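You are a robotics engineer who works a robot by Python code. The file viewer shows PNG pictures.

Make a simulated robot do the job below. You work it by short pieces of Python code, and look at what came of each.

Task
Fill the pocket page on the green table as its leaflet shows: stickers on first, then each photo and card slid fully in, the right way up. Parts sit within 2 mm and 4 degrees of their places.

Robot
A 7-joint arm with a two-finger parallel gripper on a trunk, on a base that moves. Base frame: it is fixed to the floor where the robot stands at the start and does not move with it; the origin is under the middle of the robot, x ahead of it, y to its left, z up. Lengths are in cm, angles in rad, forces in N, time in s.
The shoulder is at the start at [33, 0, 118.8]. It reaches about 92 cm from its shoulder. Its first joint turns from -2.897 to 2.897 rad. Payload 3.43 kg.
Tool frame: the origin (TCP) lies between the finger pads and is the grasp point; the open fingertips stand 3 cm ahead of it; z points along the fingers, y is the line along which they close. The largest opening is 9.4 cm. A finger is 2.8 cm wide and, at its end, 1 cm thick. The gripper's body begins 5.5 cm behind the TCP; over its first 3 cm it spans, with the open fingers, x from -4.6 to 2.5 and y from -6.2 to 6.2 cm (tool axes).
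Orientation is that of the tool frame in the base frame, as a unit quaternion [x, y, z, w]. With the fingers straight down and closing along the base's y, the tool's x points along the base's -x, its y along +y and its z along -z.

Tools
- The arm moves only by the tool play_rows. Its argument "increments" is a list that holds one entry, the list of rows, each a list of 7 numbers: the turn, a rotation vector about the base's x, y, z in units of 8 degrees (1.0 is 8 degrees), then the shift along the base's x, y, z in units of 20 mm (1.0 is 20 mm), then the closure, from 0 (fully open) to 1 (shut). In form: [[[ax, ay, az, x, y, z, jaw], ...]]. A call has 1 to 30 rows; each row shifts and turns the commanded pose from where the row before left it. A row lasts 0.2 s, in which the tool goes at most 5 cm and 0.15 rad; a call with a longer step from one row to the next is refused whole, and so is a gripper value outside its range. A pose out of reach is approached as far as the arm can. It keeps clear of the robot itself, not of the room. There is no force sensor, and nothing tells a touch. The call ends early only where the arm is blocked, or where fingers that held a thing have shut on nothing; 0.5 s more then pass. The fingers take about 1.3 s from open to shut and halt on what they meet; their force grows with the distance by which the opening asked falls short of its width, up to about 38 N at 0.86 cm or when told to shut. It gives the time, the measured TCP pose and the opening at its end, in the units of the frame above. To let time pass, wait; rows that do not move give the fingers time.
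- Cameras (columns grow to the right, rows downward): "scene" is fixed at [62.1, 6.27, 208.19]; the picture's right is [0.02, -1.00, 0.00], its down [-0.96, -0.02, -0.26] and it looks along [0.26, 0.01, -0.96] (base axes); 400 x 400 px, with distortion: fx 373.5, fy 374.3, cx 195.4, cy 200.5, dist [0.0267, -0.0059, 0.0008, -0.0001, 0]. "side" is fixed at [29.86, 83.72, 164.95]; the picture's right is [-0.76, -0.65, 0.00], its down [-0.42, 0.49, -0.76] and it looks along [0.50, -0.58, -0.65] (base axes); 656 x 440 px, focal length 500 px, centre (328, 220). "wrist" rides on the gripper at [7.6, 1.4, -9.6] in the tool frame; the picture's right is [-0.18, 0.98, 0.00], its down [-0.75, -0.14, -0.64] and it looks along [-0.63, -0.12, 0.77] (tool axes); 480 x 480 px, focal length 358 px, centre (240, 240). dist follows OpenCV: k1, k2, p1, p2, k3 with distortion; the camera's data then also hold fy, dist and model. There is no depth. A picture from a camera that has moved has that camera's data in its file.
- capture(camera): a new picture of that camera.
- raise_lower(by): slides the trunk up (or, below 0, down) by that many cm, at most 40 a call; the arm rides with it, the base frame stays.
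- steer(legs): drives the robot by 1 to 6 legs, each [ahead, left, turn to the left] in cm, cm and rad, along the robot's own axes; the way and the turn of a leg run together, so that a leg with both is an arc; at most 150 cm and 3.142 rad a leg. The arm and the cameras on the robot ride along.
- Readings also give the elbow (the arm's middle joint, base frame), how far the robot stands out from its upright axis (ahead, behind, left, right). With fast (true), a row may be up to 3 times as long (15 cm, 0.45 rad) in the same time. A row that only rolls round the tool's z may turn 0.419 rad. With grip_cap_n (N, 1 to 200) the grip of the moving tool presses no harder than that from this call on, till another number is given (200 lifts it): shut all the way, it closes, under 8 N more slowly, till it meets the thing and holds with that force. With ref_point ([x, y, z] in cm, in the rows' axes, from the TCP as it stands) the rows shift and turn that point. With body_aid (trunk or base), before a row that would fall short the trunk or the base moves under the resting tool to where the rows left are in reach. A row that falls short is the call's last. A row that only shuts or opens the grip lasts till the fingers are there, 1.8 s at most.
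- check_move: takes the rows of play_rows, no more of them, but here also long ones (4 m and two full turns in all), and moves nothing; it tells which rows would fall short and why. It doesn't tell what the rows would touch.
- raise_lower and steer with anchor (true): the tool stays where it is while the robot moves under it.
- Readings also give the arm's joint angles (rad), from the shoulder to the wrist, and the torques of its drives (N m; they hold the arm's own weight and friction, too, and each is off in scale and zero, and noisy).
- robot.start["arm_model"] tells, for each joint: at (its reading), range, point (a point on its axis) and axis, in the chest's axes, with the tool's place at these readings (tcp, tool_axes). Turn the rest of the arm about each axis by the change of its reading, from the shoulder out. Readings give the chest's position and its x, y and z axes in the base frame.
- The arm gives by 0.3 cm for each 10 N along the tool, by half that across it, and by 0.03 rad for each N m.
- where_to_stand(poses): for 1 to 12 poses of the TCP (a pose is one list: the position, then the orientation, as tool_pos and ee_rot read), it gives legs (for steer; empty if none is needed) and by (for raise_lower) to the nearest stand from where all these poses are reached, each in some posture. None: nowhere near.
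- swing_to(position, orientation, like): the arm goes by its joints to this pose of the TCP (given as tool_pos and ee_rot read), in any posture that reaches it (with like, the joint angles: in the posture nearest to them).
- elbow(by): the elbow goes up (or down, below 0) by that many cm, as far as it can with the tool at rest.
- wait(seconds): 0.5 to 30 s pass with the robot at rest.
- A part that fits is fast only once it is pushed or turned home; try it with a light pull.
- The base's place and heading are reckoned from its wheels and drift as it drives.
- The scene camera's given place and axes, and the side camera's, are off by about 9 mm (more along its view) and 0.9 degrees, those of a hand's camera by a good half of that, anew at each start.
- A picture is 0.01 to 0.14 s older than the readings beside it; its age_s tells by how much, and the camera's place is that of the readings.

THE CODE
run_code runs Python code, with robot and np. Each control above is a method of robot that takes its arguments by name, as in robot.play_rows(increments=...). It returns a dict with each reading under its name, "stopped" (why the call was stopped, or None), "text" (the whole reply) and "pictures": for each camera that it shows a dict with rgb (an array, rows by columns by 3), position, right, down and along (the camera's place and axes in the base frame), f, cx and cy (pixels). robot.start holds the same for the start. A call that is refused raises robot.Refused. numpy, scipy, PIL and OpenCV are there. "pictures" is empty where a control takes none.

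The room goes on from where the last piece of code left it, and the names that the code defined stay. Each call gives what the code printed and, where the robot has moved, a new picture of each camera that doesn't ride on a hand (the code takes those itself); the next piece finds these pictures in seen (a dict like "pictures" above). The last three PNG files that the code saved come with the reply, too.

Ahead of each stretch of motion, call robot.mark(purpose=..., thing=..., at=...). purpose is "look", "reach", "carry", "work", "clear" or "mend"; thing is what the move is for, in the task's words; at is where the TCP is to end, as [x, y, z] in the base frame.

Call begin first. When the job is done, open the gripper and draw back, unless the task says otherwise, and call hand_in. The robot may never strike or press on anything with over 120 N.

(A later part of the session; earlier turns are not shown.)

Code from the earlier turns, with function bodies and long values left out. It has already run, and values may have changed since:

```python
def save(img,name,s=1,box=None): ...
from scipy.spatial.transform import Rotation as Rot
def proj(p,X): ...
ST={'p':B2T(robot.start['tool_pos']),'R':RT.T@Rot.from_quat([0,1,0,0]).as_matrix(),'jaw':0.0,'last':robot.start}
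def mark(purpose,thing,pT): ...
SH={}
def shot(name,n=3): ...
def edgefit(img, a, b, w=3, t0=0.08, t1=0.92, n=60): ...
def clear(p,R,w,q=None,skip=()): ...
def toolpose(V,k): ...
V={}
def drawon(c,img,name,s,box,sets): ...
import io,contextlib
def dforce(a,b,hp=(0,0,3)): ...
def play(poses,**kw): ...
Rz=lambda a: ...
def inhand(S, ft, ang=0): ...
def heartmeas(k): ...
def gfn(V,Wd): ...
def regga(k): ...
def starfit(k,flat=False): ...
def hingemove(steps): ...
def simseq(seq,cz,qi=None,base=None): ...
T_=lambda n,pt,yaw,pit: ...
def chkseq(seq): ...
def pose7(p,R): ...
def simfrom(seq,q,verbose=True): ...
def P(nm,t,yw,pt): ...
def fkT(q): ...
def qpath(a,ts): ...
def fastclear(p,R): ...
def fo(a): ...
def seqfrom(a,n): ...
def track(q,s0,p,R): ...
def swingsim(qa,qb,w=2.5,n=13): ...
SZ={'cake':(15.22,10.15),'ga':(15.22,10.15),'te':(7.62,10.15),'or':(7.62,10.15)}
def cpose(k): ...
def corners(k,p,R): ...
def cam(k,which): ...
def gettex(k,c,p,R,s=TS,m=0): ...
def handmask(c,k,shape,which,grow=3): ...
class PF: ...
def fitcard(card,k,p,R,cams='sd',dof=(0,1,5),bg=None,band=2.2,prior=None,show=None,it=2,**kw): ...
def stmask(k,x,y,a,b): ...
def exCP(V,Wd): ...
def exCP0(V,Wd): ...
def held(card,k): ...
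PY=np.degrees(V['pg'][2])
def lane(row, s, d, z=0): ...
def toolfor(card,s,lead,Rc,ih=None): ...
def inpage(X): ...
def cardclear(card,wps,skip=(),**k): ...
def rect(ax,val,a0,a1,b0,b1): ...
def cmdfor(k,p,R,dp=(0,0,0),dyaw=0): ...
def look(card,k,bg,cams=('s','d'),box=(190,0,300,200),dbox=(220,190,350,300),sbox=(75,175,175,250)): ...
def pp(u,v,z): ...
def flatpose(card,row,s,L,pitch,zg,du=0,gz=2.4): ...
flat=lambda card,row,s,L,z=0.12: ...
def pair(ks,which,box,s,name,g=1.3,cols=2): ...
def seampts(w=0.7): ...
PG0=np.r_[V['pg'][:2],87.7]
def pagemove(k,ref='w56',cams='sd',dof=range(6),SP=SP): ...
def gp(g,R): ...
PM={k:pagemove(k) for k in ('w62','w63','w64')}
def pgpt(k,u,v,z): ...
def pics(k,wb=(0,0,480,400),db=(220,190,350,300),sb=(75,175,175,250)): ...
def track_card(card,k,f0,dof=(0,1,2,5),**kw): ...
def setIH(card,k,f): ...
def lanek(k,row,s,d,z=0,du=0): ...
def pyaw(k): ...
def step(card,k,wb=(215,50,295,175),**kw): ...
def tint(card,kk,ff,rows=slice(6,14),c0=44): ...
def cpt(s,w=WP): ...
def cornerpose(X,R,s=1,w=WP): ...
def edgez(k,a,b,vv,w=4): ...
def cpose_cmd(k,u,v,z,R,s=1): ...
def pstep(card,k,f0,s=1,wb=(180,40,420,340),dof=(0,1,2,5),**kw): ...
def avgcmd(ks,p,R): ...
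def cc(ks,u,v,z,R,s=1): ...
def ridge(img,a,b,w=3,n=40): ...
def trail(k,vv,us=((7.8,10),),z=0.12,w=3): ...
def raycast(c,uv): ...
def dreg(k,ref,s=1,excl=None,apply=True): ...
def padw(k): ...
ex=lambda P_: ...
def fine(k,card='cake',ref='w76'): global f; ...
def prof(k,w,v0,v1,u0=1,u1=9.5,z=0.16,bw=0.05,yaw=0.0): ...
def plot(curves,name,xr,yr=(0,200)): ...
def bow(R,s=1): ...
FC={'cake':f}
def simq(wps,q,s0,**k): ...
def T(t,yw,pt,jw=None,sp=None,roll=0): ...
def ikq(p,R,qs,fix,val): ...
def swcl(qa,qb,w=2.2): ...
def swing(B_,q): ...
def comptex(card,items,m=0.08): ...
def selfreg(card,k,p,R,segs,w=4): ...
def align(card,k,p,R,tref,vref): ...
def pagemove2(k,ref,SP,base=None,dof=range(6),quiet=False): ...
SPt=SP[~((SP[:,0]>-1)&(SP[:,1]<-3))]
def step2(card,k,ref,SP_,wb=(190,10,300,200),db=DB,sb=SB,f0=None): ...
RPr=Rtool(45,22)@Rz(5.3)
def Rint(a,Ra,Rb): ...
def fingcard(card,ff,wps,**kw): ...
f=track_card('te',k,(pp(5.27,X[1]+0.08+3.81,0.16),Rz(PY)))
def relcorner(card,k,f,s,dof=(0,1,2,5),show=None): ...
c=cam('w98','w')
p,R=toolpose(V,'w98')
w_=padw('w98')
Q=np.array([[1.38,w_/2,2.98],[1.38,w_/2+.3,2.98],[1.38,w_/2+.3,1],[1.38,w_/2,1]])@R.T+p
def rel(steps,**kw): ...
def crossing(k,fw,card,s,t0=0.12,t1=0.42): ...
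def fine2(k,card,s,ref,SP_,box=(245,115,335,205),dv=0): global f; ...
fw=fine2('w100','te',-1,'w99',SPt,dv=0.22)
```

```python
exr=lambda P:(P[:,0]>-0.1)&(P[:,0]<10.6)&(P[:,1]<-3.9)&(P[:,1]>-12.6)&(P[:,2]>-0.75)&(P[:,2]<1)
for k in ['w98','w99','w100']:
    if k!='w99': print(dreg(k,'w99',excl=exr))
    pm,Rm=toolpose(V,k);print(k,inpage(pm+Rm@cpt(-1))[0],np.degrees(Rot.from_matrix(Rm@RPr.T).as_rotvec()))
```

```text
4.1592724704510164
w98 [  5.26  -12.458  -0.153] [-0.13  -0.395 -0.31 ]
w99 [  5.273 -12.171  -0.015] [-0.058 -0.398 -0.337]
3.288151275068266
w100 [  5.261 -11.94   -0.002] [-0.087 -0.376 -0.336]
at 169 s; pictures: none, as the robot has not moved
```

```python
def fine3(k,card,s,ref,SP_,ex_,dv=0):
    fw=fine2(k,card,s,ref,SP_,dv=dv);e=dreg(k,ref,excl=ex_);pm,Rm=toolpose(V,k);print('   registered corner',inpage(pm+Rm@cpt(s))[0],round(e,1));return fw
rel([(0,0.04,0.05),(0,0.08,0.03)])
fw=fine3('w101','te',-1,'w99',SPt,exr,dv=0.1)
```

```text
t 169.4 stopped None meas [ 91.79  -24.452  86.92 ] err [ 0.059 -0.05  -0.098] rot err deg [-0.233 -0.058 -0.059] w 3.4
   q [0.923, 0.709, -1.073, 1.574, 1.513, -1.037, 0.764] tau [0.32, 16.72, 5.2, 5.75, 0.0, 0.73, -0.14] chest [33.04, 0.03, 118.81] base [0.0, 0.2, 0.002]
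w101 page t [-0.001  0.136  0.   ] rot [ 0.     0.    -0.412] dz BL,FL,FR,BR [0. 0. 0. 0.]
w101 corner rel. to outer edge mid (u,v,z) [ 0.157 -0.04  -0.002] wrist-fit minus fixed [-0.111 -0.061  0.014] [ 0.    0.   -0.25] padw 3.417
card [[0.09, -4.08, 0.13], [0.12, -11.7, 0.13], [10.26, -11.66, 0.13], [10.24, -4.04, 0.13]] outer edge -11.684 model corner [  5.216 -11.785   0.138] cross -0.01 force [ 0.183 -0.202  0.524]
   registered corner [  5.236 -11.805   0.099] 4.8
at 169 s; pictures: scene, side, y.png, w.png
```

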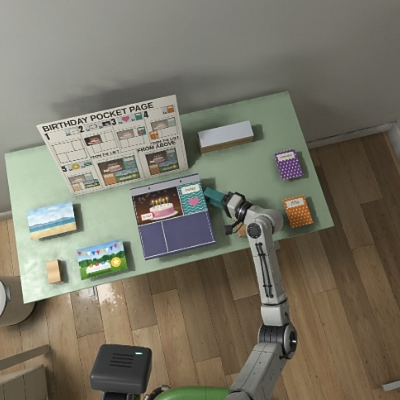

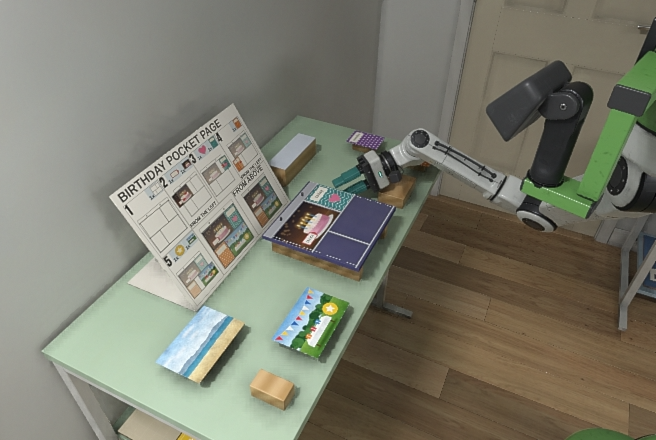

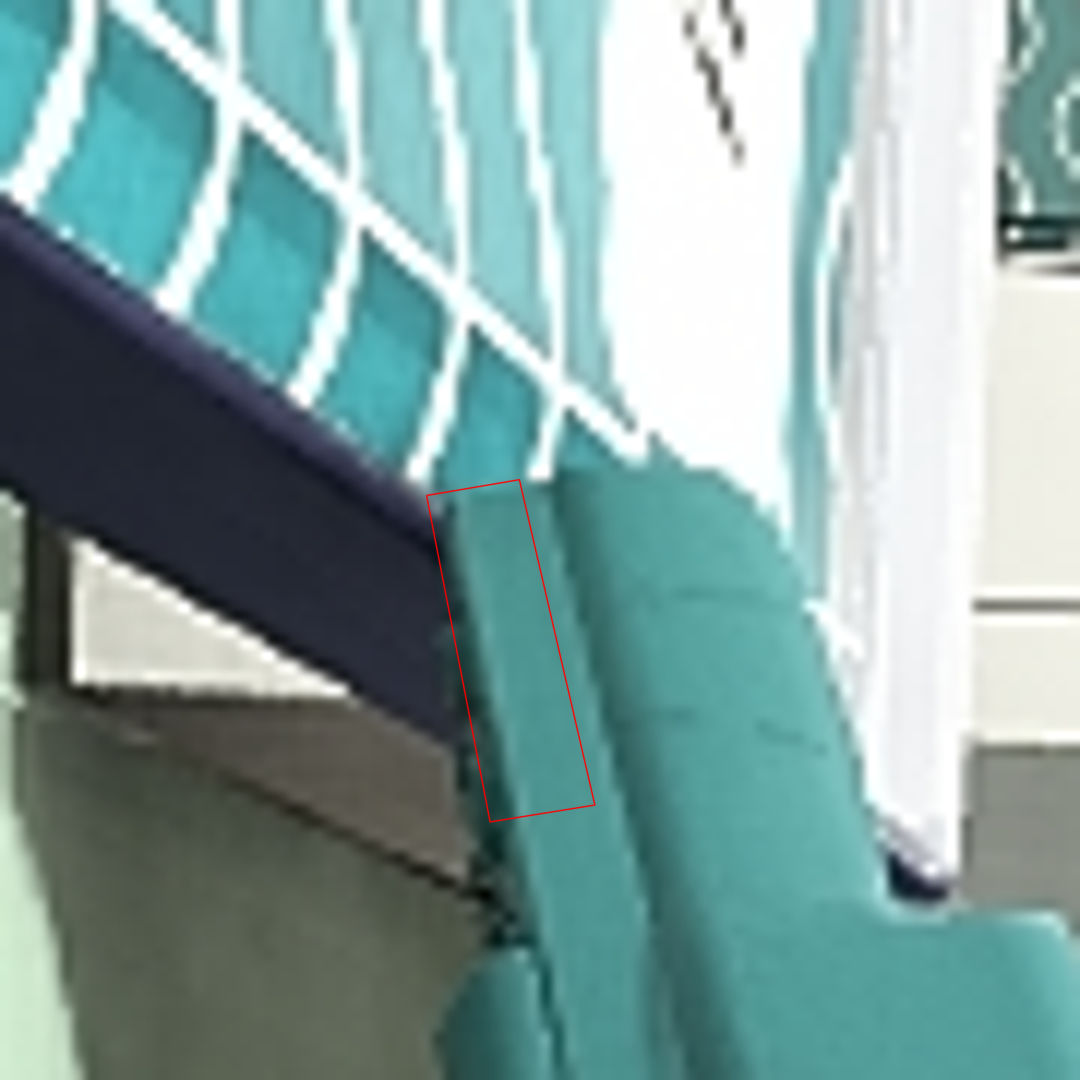

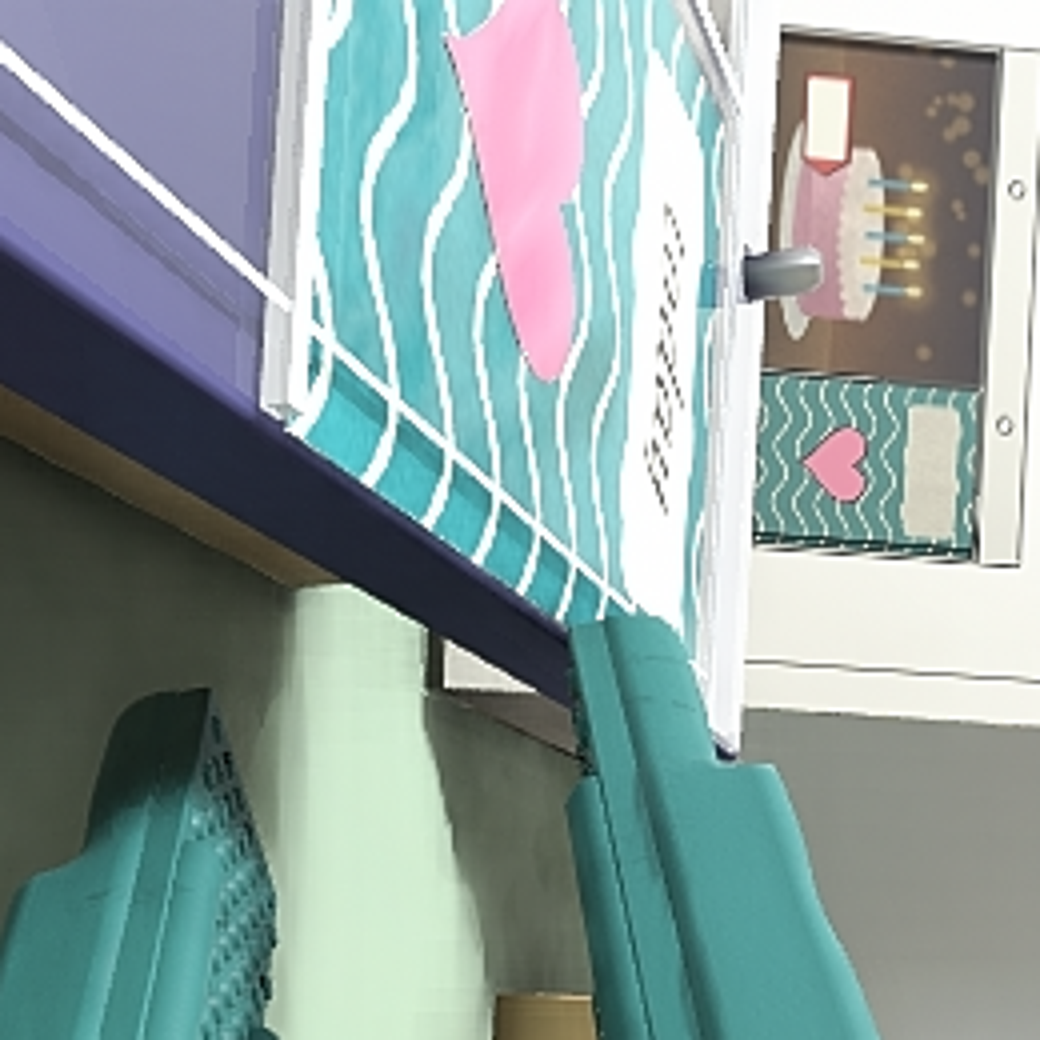

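```python
rel([(0,0.1,0.005),(0,0.1,0.005),(0,0.1,0.0)])
fw=fine3('w102','te',-1,'w99',SPt,exr,dv=0.2)
```

```text
t 170.2 stopped None meas [ 91.727 -24.113  87.1  ] err [-0.003 -0.011  0.072] rot err deg [-0.233 -0.058 -0.059] w 3.4
   q [0.92, 0.707, -1.075, 1.581, 1.506, -1.033, 0.771] tau [-0.28, 17.34, 5.61, 5.48, 0.0, 0.82, -0.07] chest [33.05, 0.03, 118.81] base [0.0, 0.2, 0.002]
w102 page t [-0.     0.136  0.   ] rot [ 0.     0.    -0.412] dz BL,FL,FR,BR [0. 0. 0. 0.]
w102 corner rel. to outer edge mid (u,v,z) [0.21  0.261 0.084] wrist-fit minus fixed [-0.078 -0.089 -0.011] [ 0.    0.   -0.26] padw 3.416
card [[0.08, -4.04, 0.14], [0.12, -11.66, 0.14], [10.27, -11.61, 0.14], [10.23, -3.99, 0.14]] outer edge -11.634 model corner [  5.309 -11.464   0.202] cross -0.464 force [-0.431 -0.174  0.339]
   registered corner [  5.312 -11.458   0.178] 5.6
at 170 s; pictures: scene, side, y.png, w.png
```

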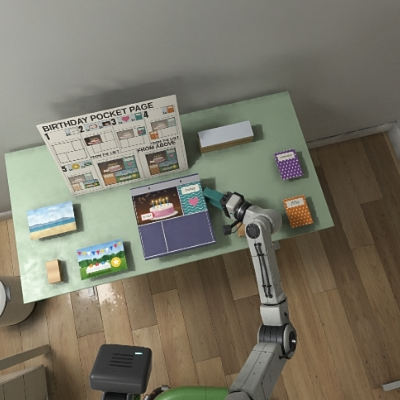

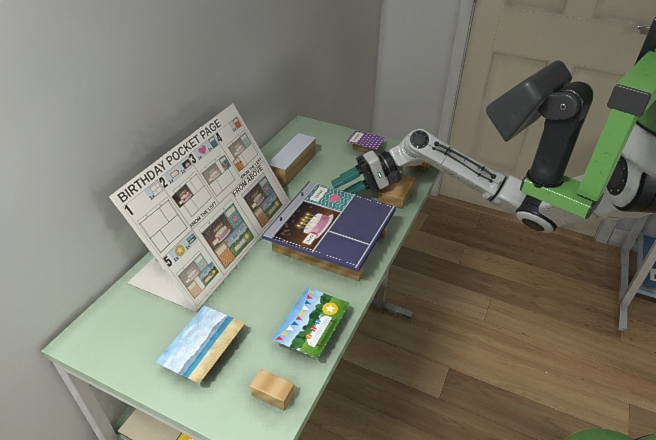

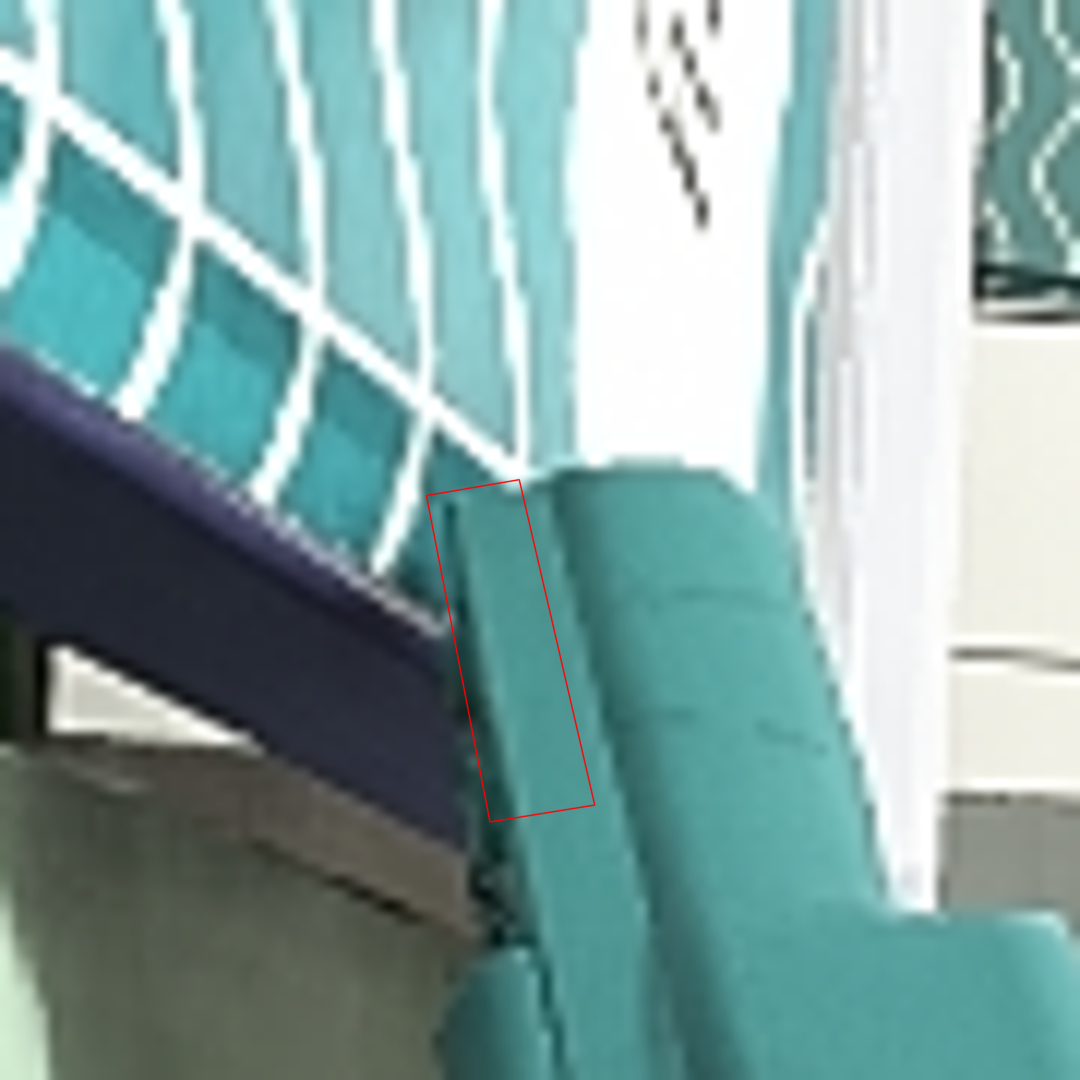

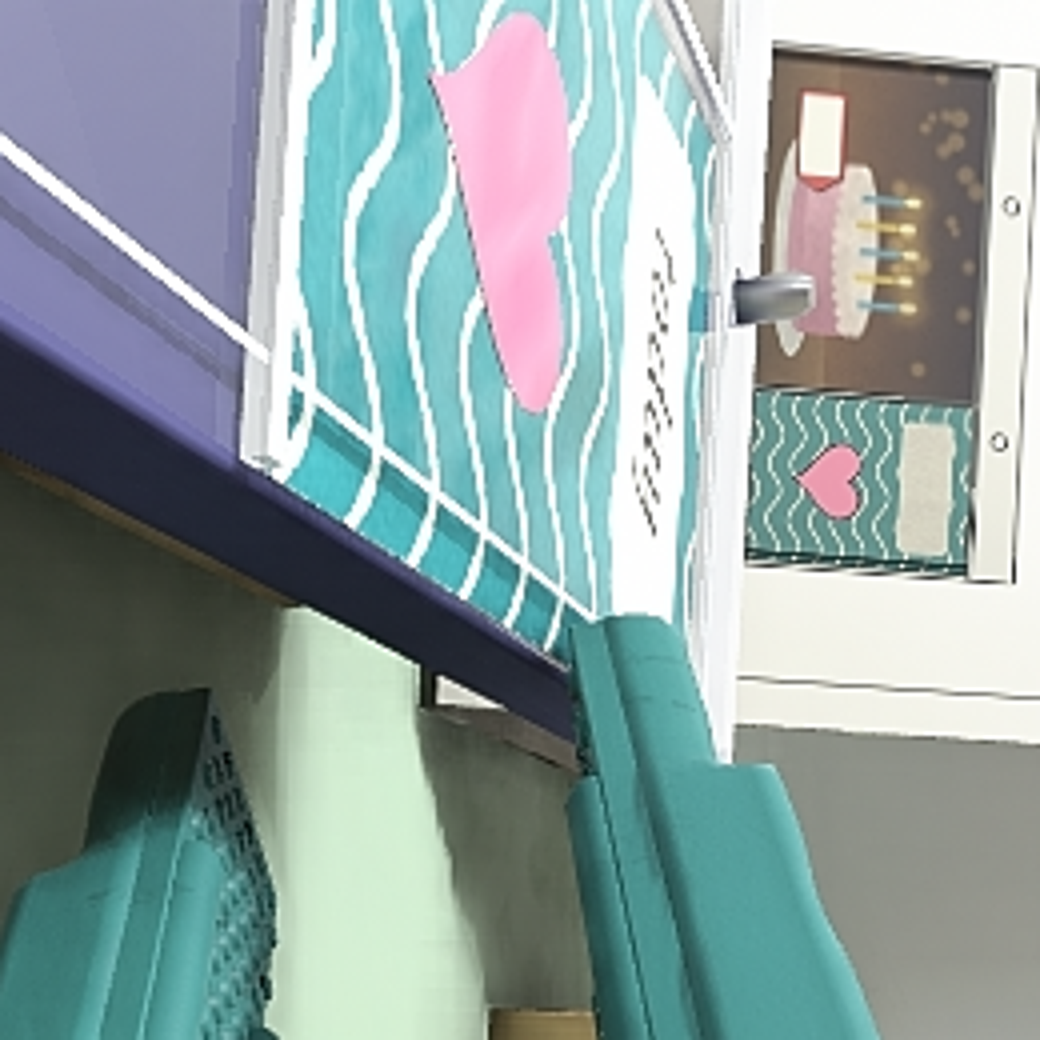

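```python
rel([(0,-0.03,-0.1),(0,-0.02,-0.1),(0,0,-0.05)])
fw=fine3('w103','te',-1,'w99',SPt,exr,dv=0.0)
```

```text
t 171.0 stopped None meas [ 91.712 -24.244  86.98 ] err [-0.018 -0.092  0.202] rot err deg [-0.205 -0.189 -0.108] w 3.44
   q [0.92, 0.707, -1.072, 1.573, 1.513, -1.033, 0.763] tau [-0.01, 15.2, 5.26, 4.67, -0.23, 0.29, -0.11] chest [33.03, 0.03, 118.82] base [0.0, 0.2, 0.002]
w103 page t [-0.     0.137  0.   ] rot [ 0.     0.    -0.405] dz BL,FL,FR,BR [0. 0. 0. 0.]
w103 corner rel. to outer edge mid (u,v,z) [0.204 0.102 0.031] wrist-fit minus fixed [-0.128 -0.058  0.008] [ 0.   0.  -0.2] padw 3.457
card [[0.08, -4.04, 0.14], [0.12, -11.66, 0.14], [10.27, -11.61, 0.14], [10.23, -3.99, 0.14]] outer edge -11.634 model corner [  5.25  -11.595   0.149] cross -0.198 force [ 0.92  -0.075  2.74 ]
   registered corner [  5.307 -11.618   0.098] 5.7
at 171 s; pictures: scene, side, y.png, w.png
```

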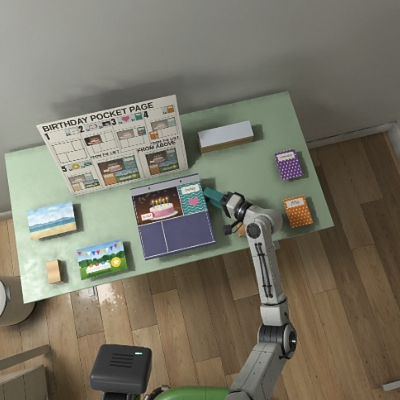

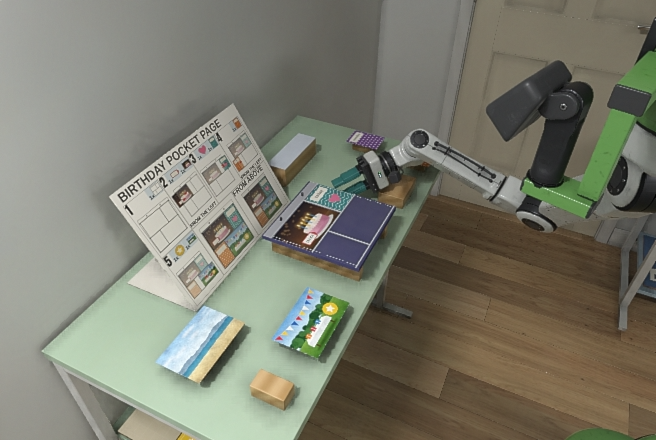

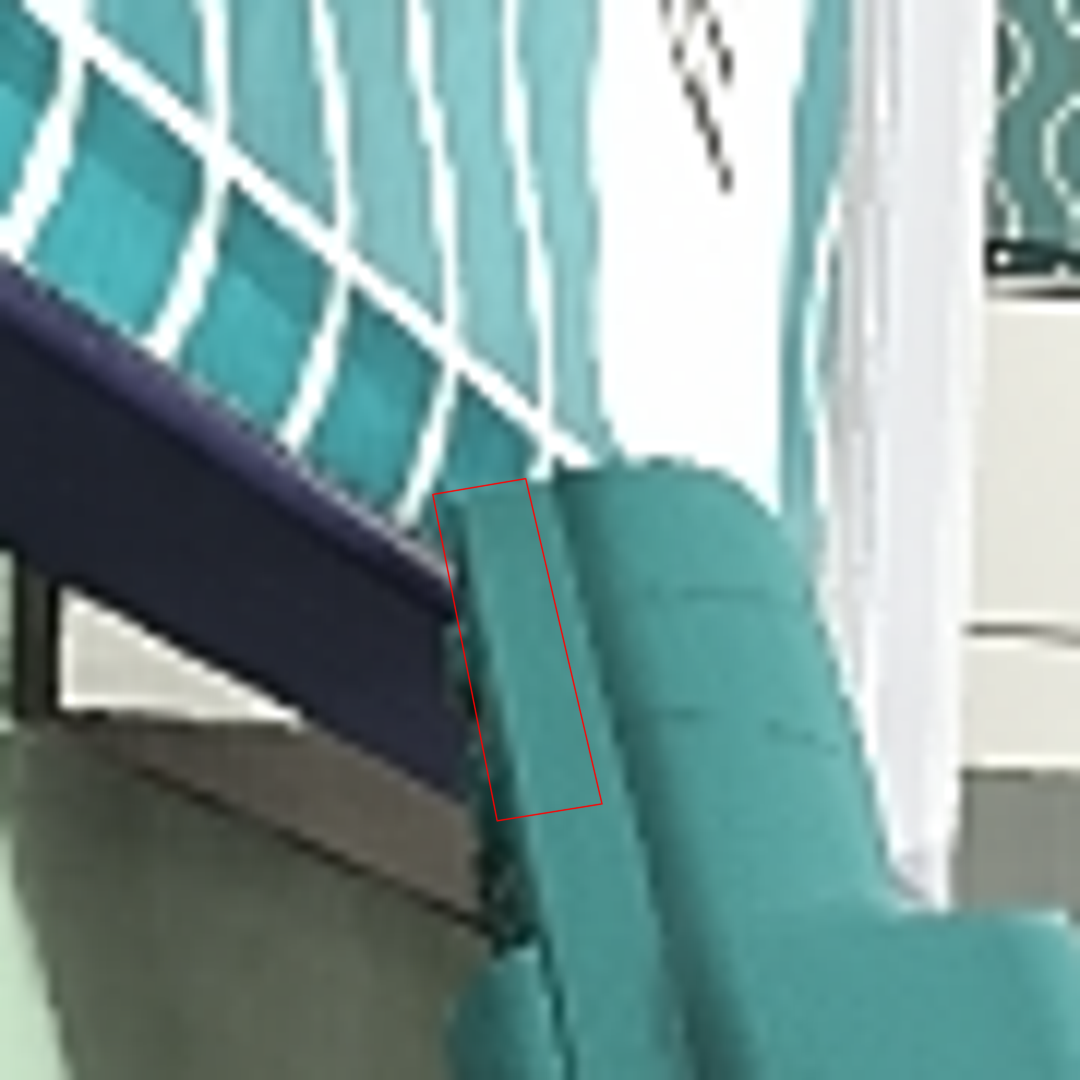

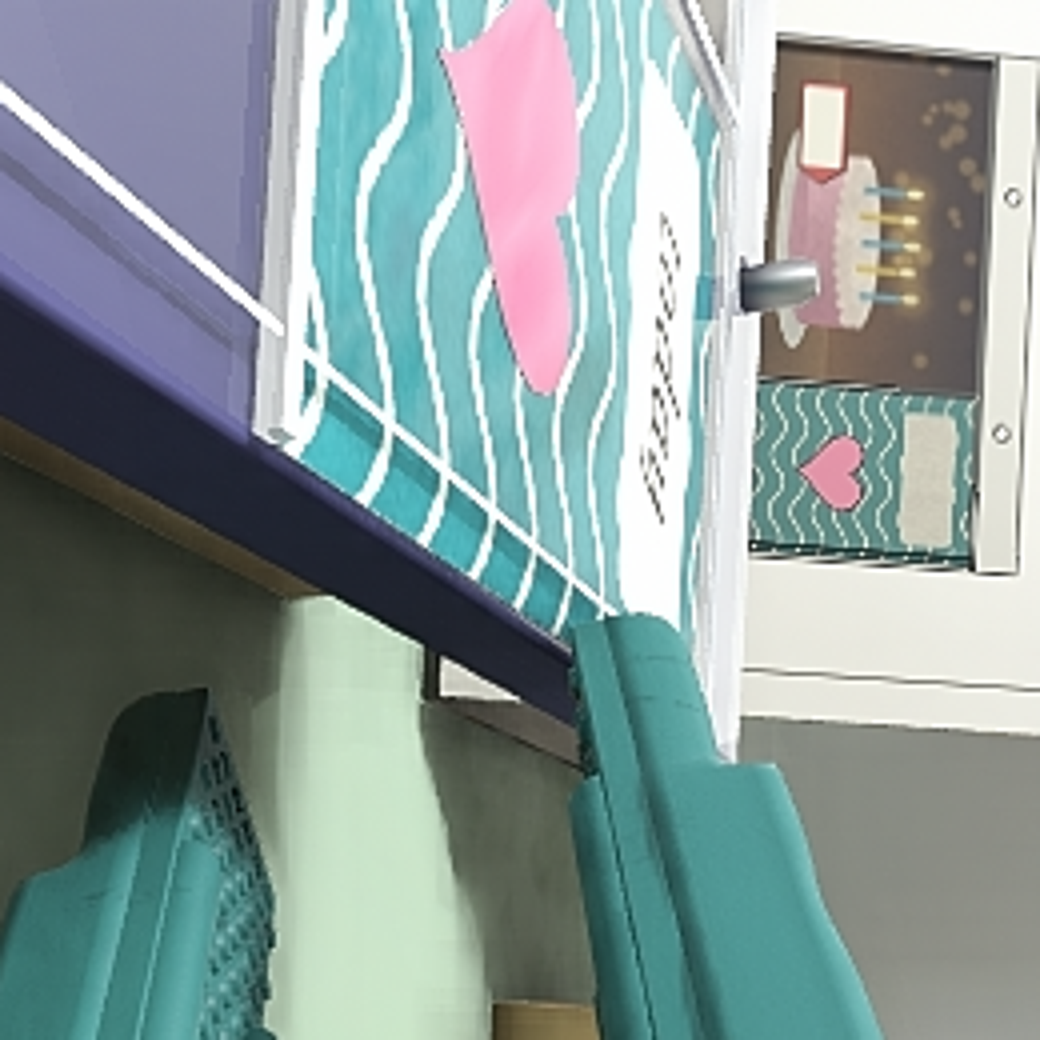

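```python
rel([(0,0.12,0),(0,0.12,0),(0,0.11,0)])
fw=fine3('w104','te',-1,'w99',SPt,exr,dv=0.1)
```

```text
t 171.8 stopped None meas [ 91.71 -23.87  87.  ] err [-0.019 -0.068  0.222] rot err deg [-0.148 -0.219 -0.137] w 3.44
   q [0.92, 0.7, -1.075, 1.583, 1.504, -1.03, 0.77] tau [0.26, 15.48, 3.83, 4.53, -0.31, 0.26, -0.09] chest [33.03, 0.03, 118.81] base [0.0, 0.2, 0.002]
w104 page t [0.001 0.135 0.   ] rot [ 0.     0.    -0.422] dz BL,FL,FR,BR [0. 0. 0. 0.]
w104 corner rel. to outer edge mid (u,v,z) [0.135 0.44  0.071] wrist-fit minus fixed [-0.047 -0.053 -0.061] [ 0.   0.  -0.2] padw 3.457
card [[0.08, -4.04, 0.14], [0.12, -11.66, 0.14], [10.27, -11.61, 0.14], [10.23, -3.99, 0.14]] outer edge -11.633 model corner [  5.26  -11.251   0.126] cross -0.746 force [ 0.07  -0.468  3.942]
   registered corner [  5.298 -11.253   0.113] 7.0
at 172 s; pictures: scene, side, y.png, w.png
```

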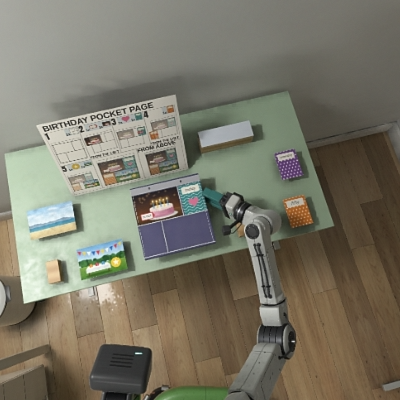

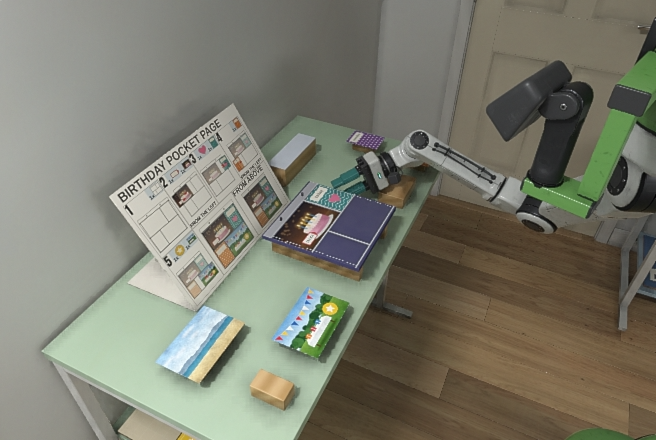

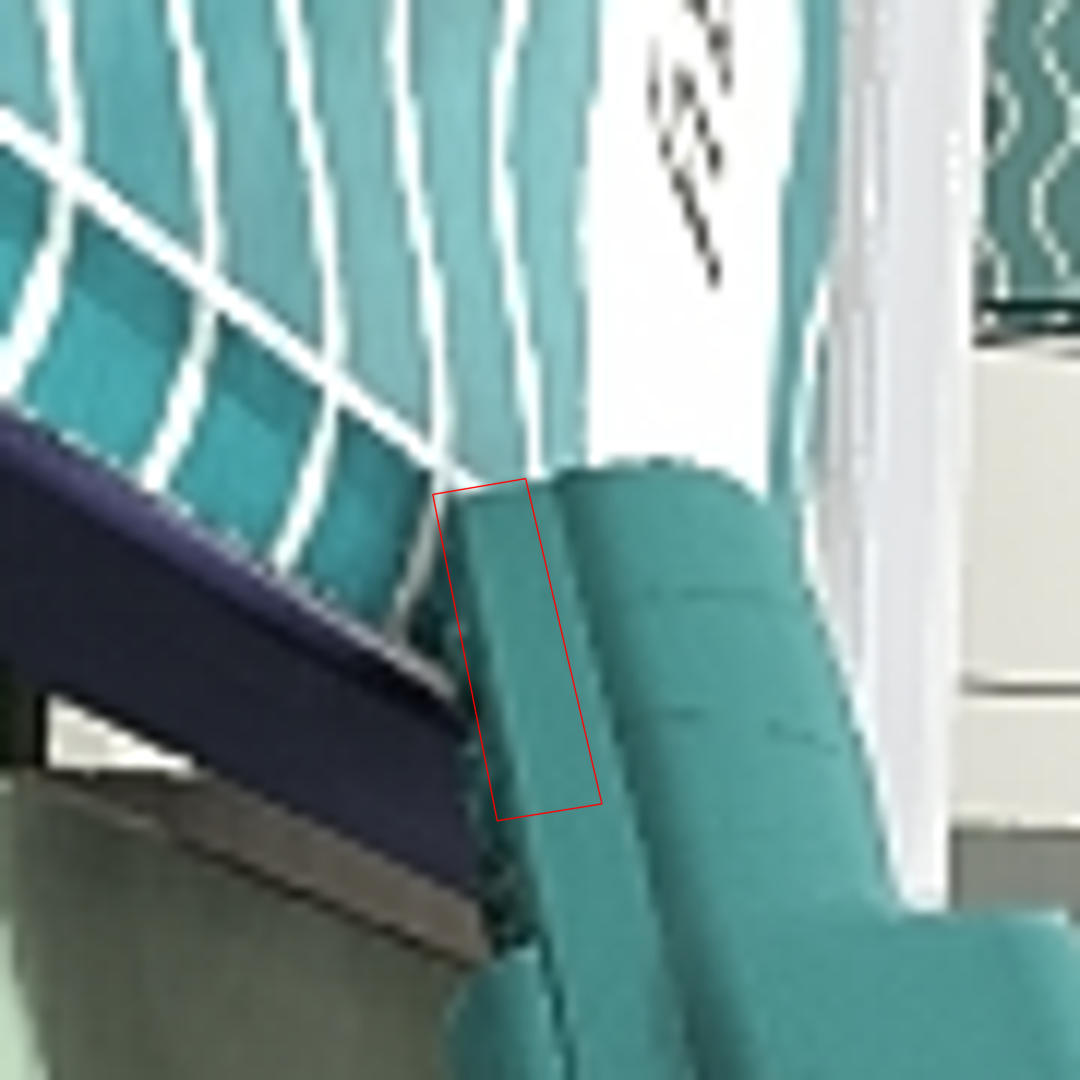

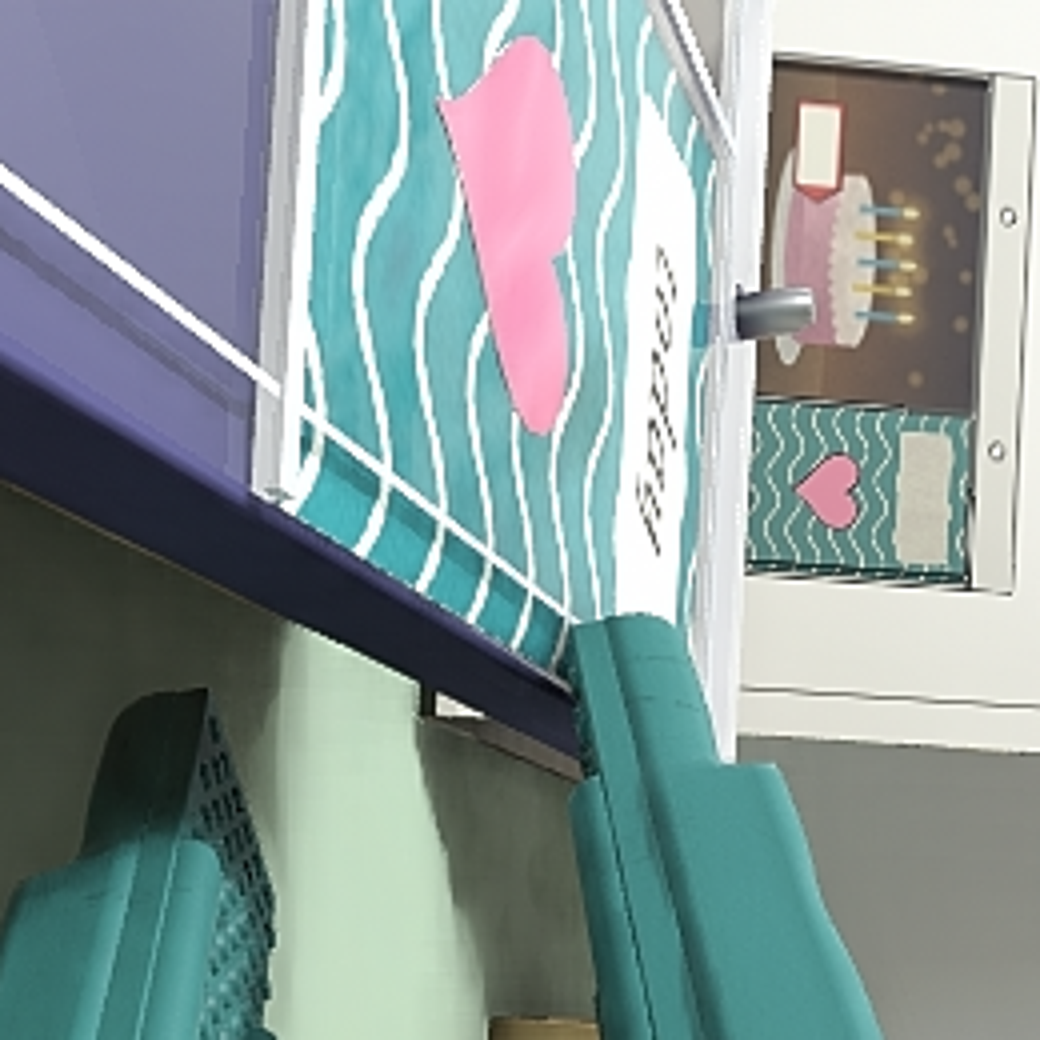

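```python
k='w104'
def relpage(k,X):
    t,R=PM[k];R=Rz(np.degrees(Rot.from_matrix(R).as_rotvec()[2]));return inpage((X-PG0-t*[1,1,0])@R+PG0)
print(np.round(relpage(k,corners('te',*f)),3))
fc=track_card('cake',k,FC['cake']);print(np.round(relpage(k,corners('cake',*fc)),3))
for kk in ['w98','w101','w104']:
    vs,P_=prof(kk,'s',-5.2,-2.8,1,9.5,z=0.16,bw=0.06,yaw=-0.4);print(kk);print(np.round(vs,2).tolist());print(np.round(P_[:,0]).astype(int).tolist());print(np.round(P_[:,1]).astype(int).tolist());print(np.round(P_[:,2]).astype(int).tolist())
save(SH[k]['s'],'s.png',22,(168,175,218,222));save(SH[k]['d'],'d.png',16,(298,178,362,218));save(SH[k]['w'],'w.png',14,(270,0,340,70))
```

```text
[[  0.112  -4.173   0.142]
 [  0.206 -11.792   0.142]
 [ 10.355 -11.667   0.142]
 [ 10.261  -4.048   0.142]]
w104 yaw -0.62 page [[0.25, 11.81, 0.17], [0.09, -3.41, 0.17], [10.24, -3.52, 0.17], [10.4, 11.7, 0.17]] 
    in hand [[21.74, 4.6, 14.57], [10.65, 1.6, 4.58], [3.75, 4.83, 11.27], [14.83, 7.83, 21.26]]
[[ 0.167 11.673  0.166]
 [ 0.116 -3.547  0.166]
 [10.266 -3.581  0.166]
 [10.317 11.638  0.166]]
w98
[-5.2, -5.14, -5.08, -5.02, -4.96, -4.9, -4.84, -4.78, -4.72, -4.66, -4.6, -4.54, -4.48, -4.42, -4.36, -4.3, -4.24, -4.18, -4.12, -4.06, -4.0, -3.94, -3.88, -3.82, -3.76, -3.7, -3.64, -3.58, -3.52, -3.46, -3.4, -3.34, -3.28, -3.22, -3.16, -3.1, -3.04, -2.98, -2.92, -2.86, -2.8]
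[93, 91, 94, 94, 91, 96, 99, 99, 101, 92, 84, 82, 77, 74, 70, 69, 70, 71, 75, 80, 89, 99, 116, 137, 153, 164, 163, 151, 131, 112, 91, 78, 71, 68, 67, 67, 68, 67, 70, 72, 73]
[142, 140, 142, 140, 135, 137, 138, 135, 134, 122, 111, 106, 97, 90, 83, 80, 78, 78, 79, 83, 91, 100, 115, 134, 149, 159, 157, 145, 122, 102, 79, 65, 57, 53, 50, 49, 48, 48, 50, 51, 52]
[141, 140, 142, 142, 138, 141, 143, 142, 142, 131, 122, 118, 111, 106, 100, 97, 96, 95, 96, 99, 106, 115, 129, 146, 159, 167, 163, 149, 125, 102, 77, 62, 53, 48, 43, 40, 38, 38, 39, 40, 39]
w101
[-5.2, -5.14, -5.08, -5.02, -4.96, -4.9, -4.84, -4.78, -4.72, -4.66, -4.6, -4.54, -4.48, -4.42, -4.36, -4.3, -4.24, -4.18, -4.12, -4.06, -4.0, -3.94, -3.88, -3.82, -3.76, -3.7, -3.64, -3.58, -3.52, -3.46, -3.4, -3.34, -3.28, -3.22, -3.16, -3.1, -3.04, -2.98, -2.92, -2.86, -2.8]
[118, 111, 114, 118, 118, 109, 104, 99, 91, 94, 93, 87, 95, 91, 94, 99, 98, 98, 96, 90, 94, 99, 110, 128, 144, 157, 157, 147, 128, 110, 89, 77, 70, 68, 67, 66, 67, 67, 69, 72, 73]
[163, 158, 160, 164, 164, 156, 152, 147, 139, 141, 139, 133, 140, 134, 135, 137, 133, 130, 125, 115, 115, 117, 124, 138, 151, 160, 158, 146, 123, 103, 80, 65, 57, 53, 51, 49, 48, 48, 50, 51, 52]
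[160, 155, 157, 160, 161, 153, 149, 145, 137, 140, 138, 133, 140, 135, 137, 140, 137, 135, 130, 120, 121, 123, 129, 143, 156, 164, 161, 148, 124, 102, 78, 62, 53, 47, 43, 40, 38, 38, 39, 39, 39]
w104
[-5.2, -5.14, -5.08, -5.02, -4.96, -4.9, -4.84, -4.78, -4.72, -4.66, -4.6, -4.54, -4.48, -4.42, -4.36, -4.3, -4.24, -4.18, -4.12, -4.06, -4.0, -3.94, -3.88, -3.82, -3.76, -3.7, -3.64, -3.58, -3.52, -3.46, -3.4, -3.34, -3.28, -3.22, -3.16, -3.1, -3.04, -2.98, -2.92, -2.86, -2.8]
[118, 111, 115, 123, 121, 112, 107, 100, 93, 97, 95, 87, 94, 90, 94, 101, 98, 97, 99, 97, 100, 105, 113, 129, 144, 156, 155, 146, 127, 110, 89, 76, 69, 68, 67, 67, 67, 67, 69, 72, 73]
[163, 158, 162, 168, 166, 158, 154, 148, 141, 144, 141, 134, 140, 134, 136, 140, 135, 131, 130, 124, 124, 125, 129, 141, 153, 162, 158, 146, 124, 103, 80, 65, 57, 53, 51, 49, 48, 48, 50, 51, 51]
[159, 154, 158, 164, 163, 155, 152, 146, 140, 143, 139, 133, 140, 134, 136, 141, 137, 134, 133, 127, 128, 129, 133, 145, 157, 164, 160, 147, 124, 102, 77, 61, 53, 47, 43, 40, 38, 38, 39, 40, 39]
at 172 s; pictures: s.png, d.png, w.png
```

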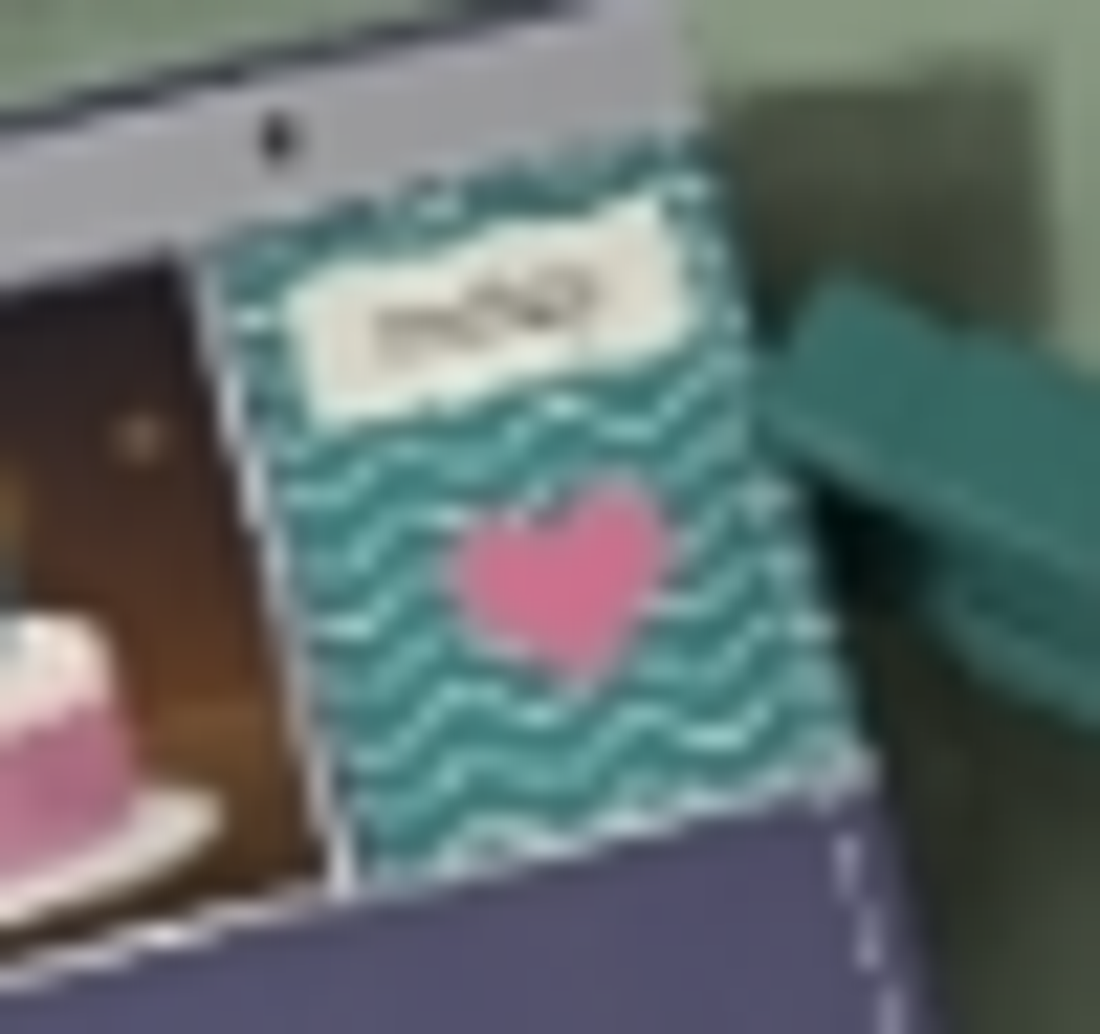

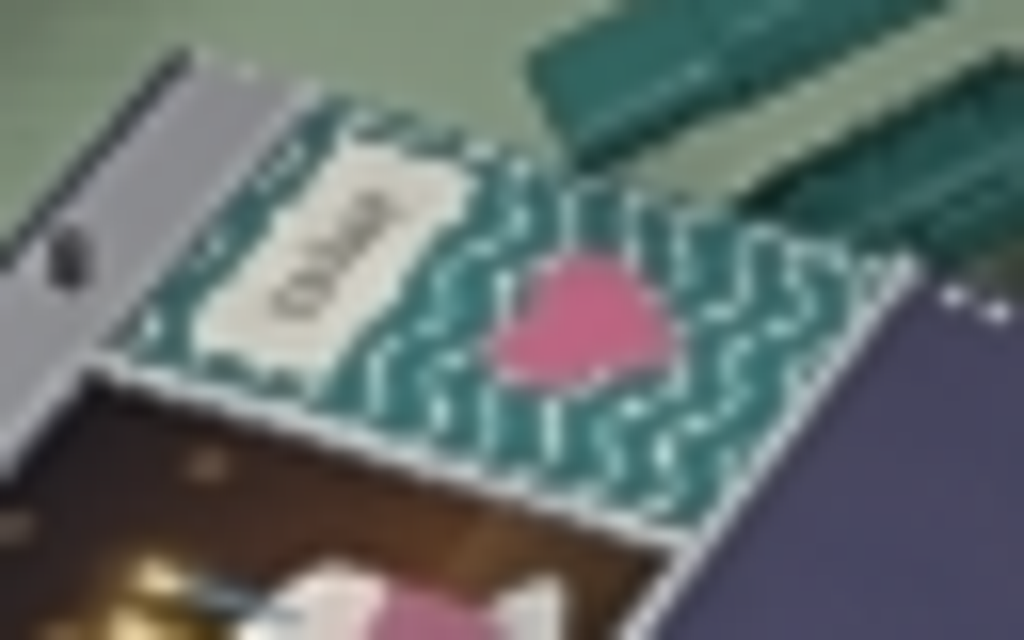

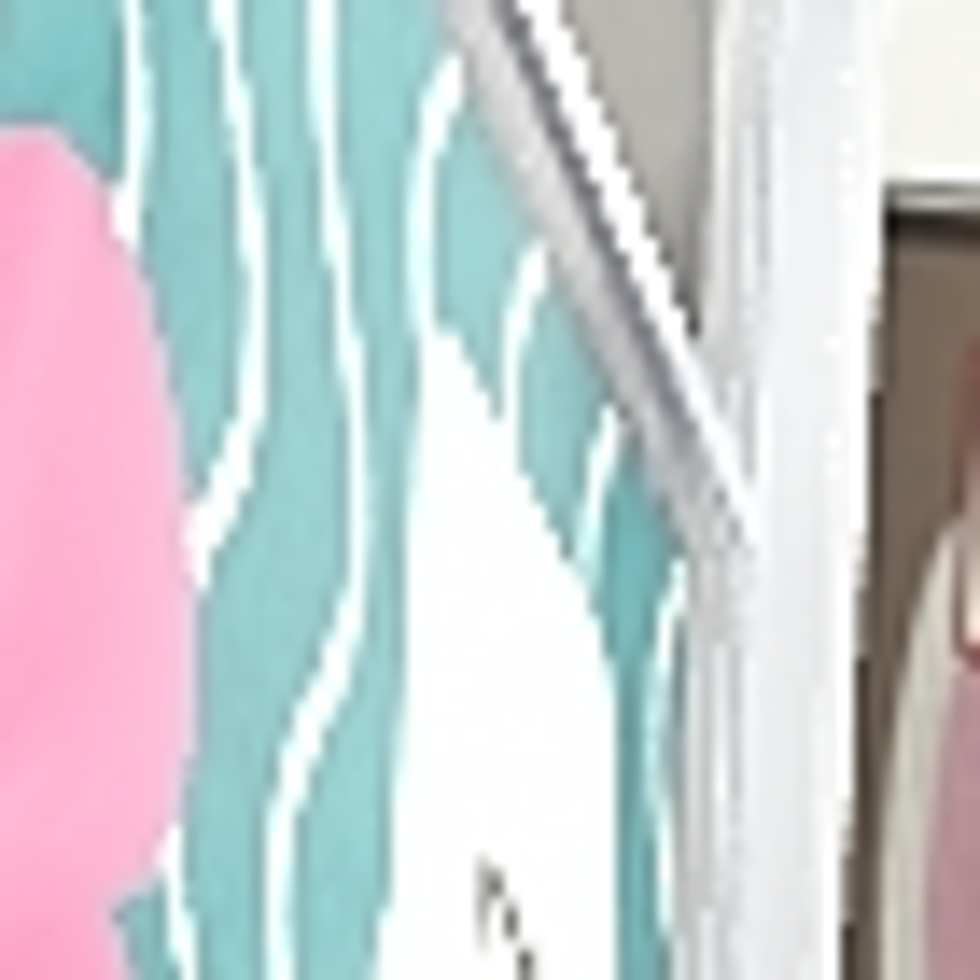

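```python
print(list(PM.keys()))
for kk in ['w86','w87','w88','w89','w93','w96','w98','w101','w104']:
    if kk in PM:
        with contextlib.redirect_stdout(io.StringIO()): fc=track_card('cake',kk,FC['cake'])
        print(kk,np.round(PM[kk][0],3),round(pyaw(kk)-PY,2),np.round(relpage(kk,corners('cake',*fc)),3).tolist(),np.round(inpage(fc[0]),3))
cur=[]
for kk in ['w89','w96','w98','w104']:
    vs,P_=prof(kk,'s',-4.8,-2.8,1,9.5,z=0.16,bw=0.05,yaw=pyaw(kk)-PY);cur.append((kk,vs,P_[:,2]))
    print(kk,'divider model v at u=5.25',inpage(PG0+PM[kk][0]+PM[kk][1]@(pp(5.25,-3.81,0)-PG0)))
plot(cur,'x.png',(-4.8,-2.8));print(PG0,inpage(PG0))
```

```text
['w62', 'w63', 'w64', 'w65', 'w66', 'w67', 'w68', 'w69', 'w70', 'w71', 'w72', 'w73', 'w74', 'w75', 'w76', 'w77', 'w78', 'w79', 'w80', 'w81', 'w82', 'w89', 'w92', 'w93', 'w94', 'w95', 'w96', 'w97', 'w98', 'w99', 'w100', 'w101', 'w102', 'w103', 'w104']
w89 [-0.001 -0.115  0.   ] 0.43 [[0.127, 11.565, 0.167], [0.103, -3.655, 0.167], [10.253, -3.671, 0.167], [10.277, 11.549, 0.167]] [[5.16  3.871 0.167]]
w93 [-0.    -0.114 -0.   ] 0.43 [[0.127, 11.564, 0.167], [0.103, -3.656, 0.167], [10.253, -3.671, 0.167], [10.277, 11.549, 0.167]] [[5.16  3.871 0.167]]
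w96 [-0.005 -0.051 -0.003] 0.35 [[0.122, 11.582, 0.166], [0.102, -3.638, 0.166], [10.252, -3.652, 0.166], [10.272, 11.568, 0.166]] [[5.158 3.946 0.166]]
w98 [ 0.01   0.136 -0.024] -0.31 [[0.179, 11.669, 0.164], [0.1, -3.55, 0.164], [10.25, -3.603, 0.164], [10.329, 11.617, 0.164]] [[5.246 4.141 0.164]]
w101 [-0.001  0.136  0.   ] -0.41 [[0.169, 11.673, 0.161], [0.117, -3.547, 0.161], [10.267, -3.582, 0.161], [10.319, 11.638, 0.161]] [[5.247 4.144 0.161]]
w104 [0.001 0.135 0.   ] -0.42 [[0.167, 11.673, 0.166], [0.116, -3.547, 0.166], [10.266, -3.581, 0.166], [10.317, 11.638, 0.166]] [[5.247 4.142 0.166]]
w89 divider model v at u=5.25 [[ 5.277 -3.885  0.   ]]
w96 divider model v at u=5.25 [[ 5.268 -3.829  0.004]]
w98 divider model v at u=5.25 [[ 5.24  -3.701 -0.037]]
w104 divider model v at u=5.25 [[ 5.223 -3.713  0.   ]]
[88.023 -9.398 87.7  ] [[0.   0.   0.25]]
at 172 s; pictures: x.png
```

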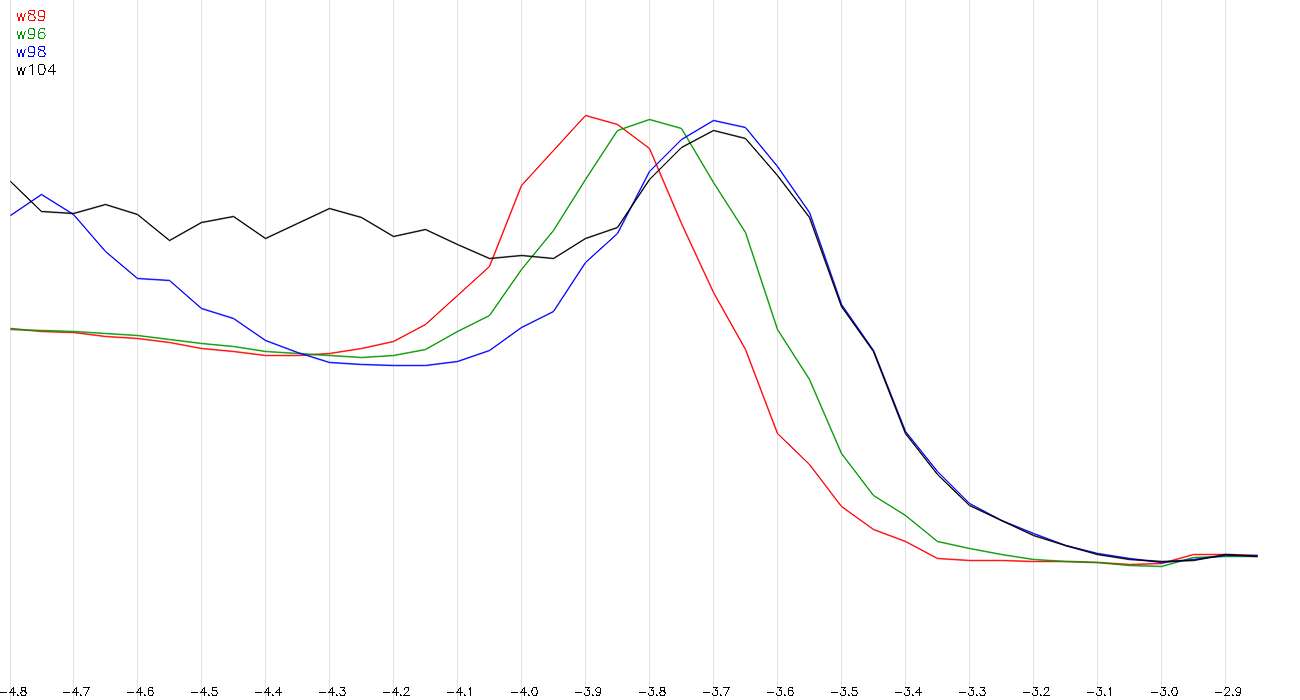

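```python
def relroll(steps,droll,s,**kw):
    ps=[];R0=ST['R'].copy();X=ST['p']+R0@cpt(s);n=len(steps)
    for i,(du,dv,dz) in enumerate(steps):
        X=X+Rz(PY)@[du,dv,dz];R=R0@Rz(droll*min(1,(i+1)/max(n-1,1)));ps.append((X-R@cpt(s),R,ST['jaw']))
    return ps
ps=relroll([(0,-0.1,0),(0,-0.12,0),(0,-0.1,0),(0,-0.08,0)],-5.3,-1)
print(sorted((round(v,2),k_) for k_,v in clear(*ps[-1][:2],3.4).items())[:4])
mark('mend','teal card, last 2 mm',ps[-1][0])
play(ps)
fw=fine3('w105','te',-1,'w99',SPt,exr,dv=0.0)
```

```text
[(np.float64(-0.2), ('fup', 'board')), (np.float64(1.91), ('rail', 'cake')), (np.float64(1.99), ('body', 'cake')), (np.float64(2.24), ('flo', 'board'))]
t 173.0 stopped None meas [ 91.863 -24.337  86.95 ] err [-0.013 -0.051  0.06 ] rot err deg [ 0.257 -0.051  0.019] w 3.44
   q [0.915, 0.71, -1.065, 1.566, 1.522, -1.038, 0.668] tau [0.8, 16.1, 4.76, 4.35, -0.31, 0.31, -0.1] chest [33.04, 0.03, 118.81] base [0.0, 0.2, 0.002]
w105 page t [-0.     0.136  0.   ] rot [ 0.     0.    -0.412] dz BL,FL,FR,BR [0. 0. 0. 0.]
w105 corner rel. to outer edge mid (u,v,z) [ 0.232  0.159 -0.022] wrist-fit minus fixed [-0.163 -0.124 -0.002] [ 0.    0.   -0.36] padw 3.456
card [[0.08, -4.04, 0.13], [0.12, -11.66, 0.13], [10.27, -11.61, 0.13], [10.23, -3.99, 0.13]] outer edge -11.634 model corner [  5.235 -11.607   0.084] cross -0.146 force [1.238 0.553 2.803]
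   registered corner [  5.274 -11.607   0.077] 5.0
at 173 s; pictures: scene, side, y.png, w.png
```

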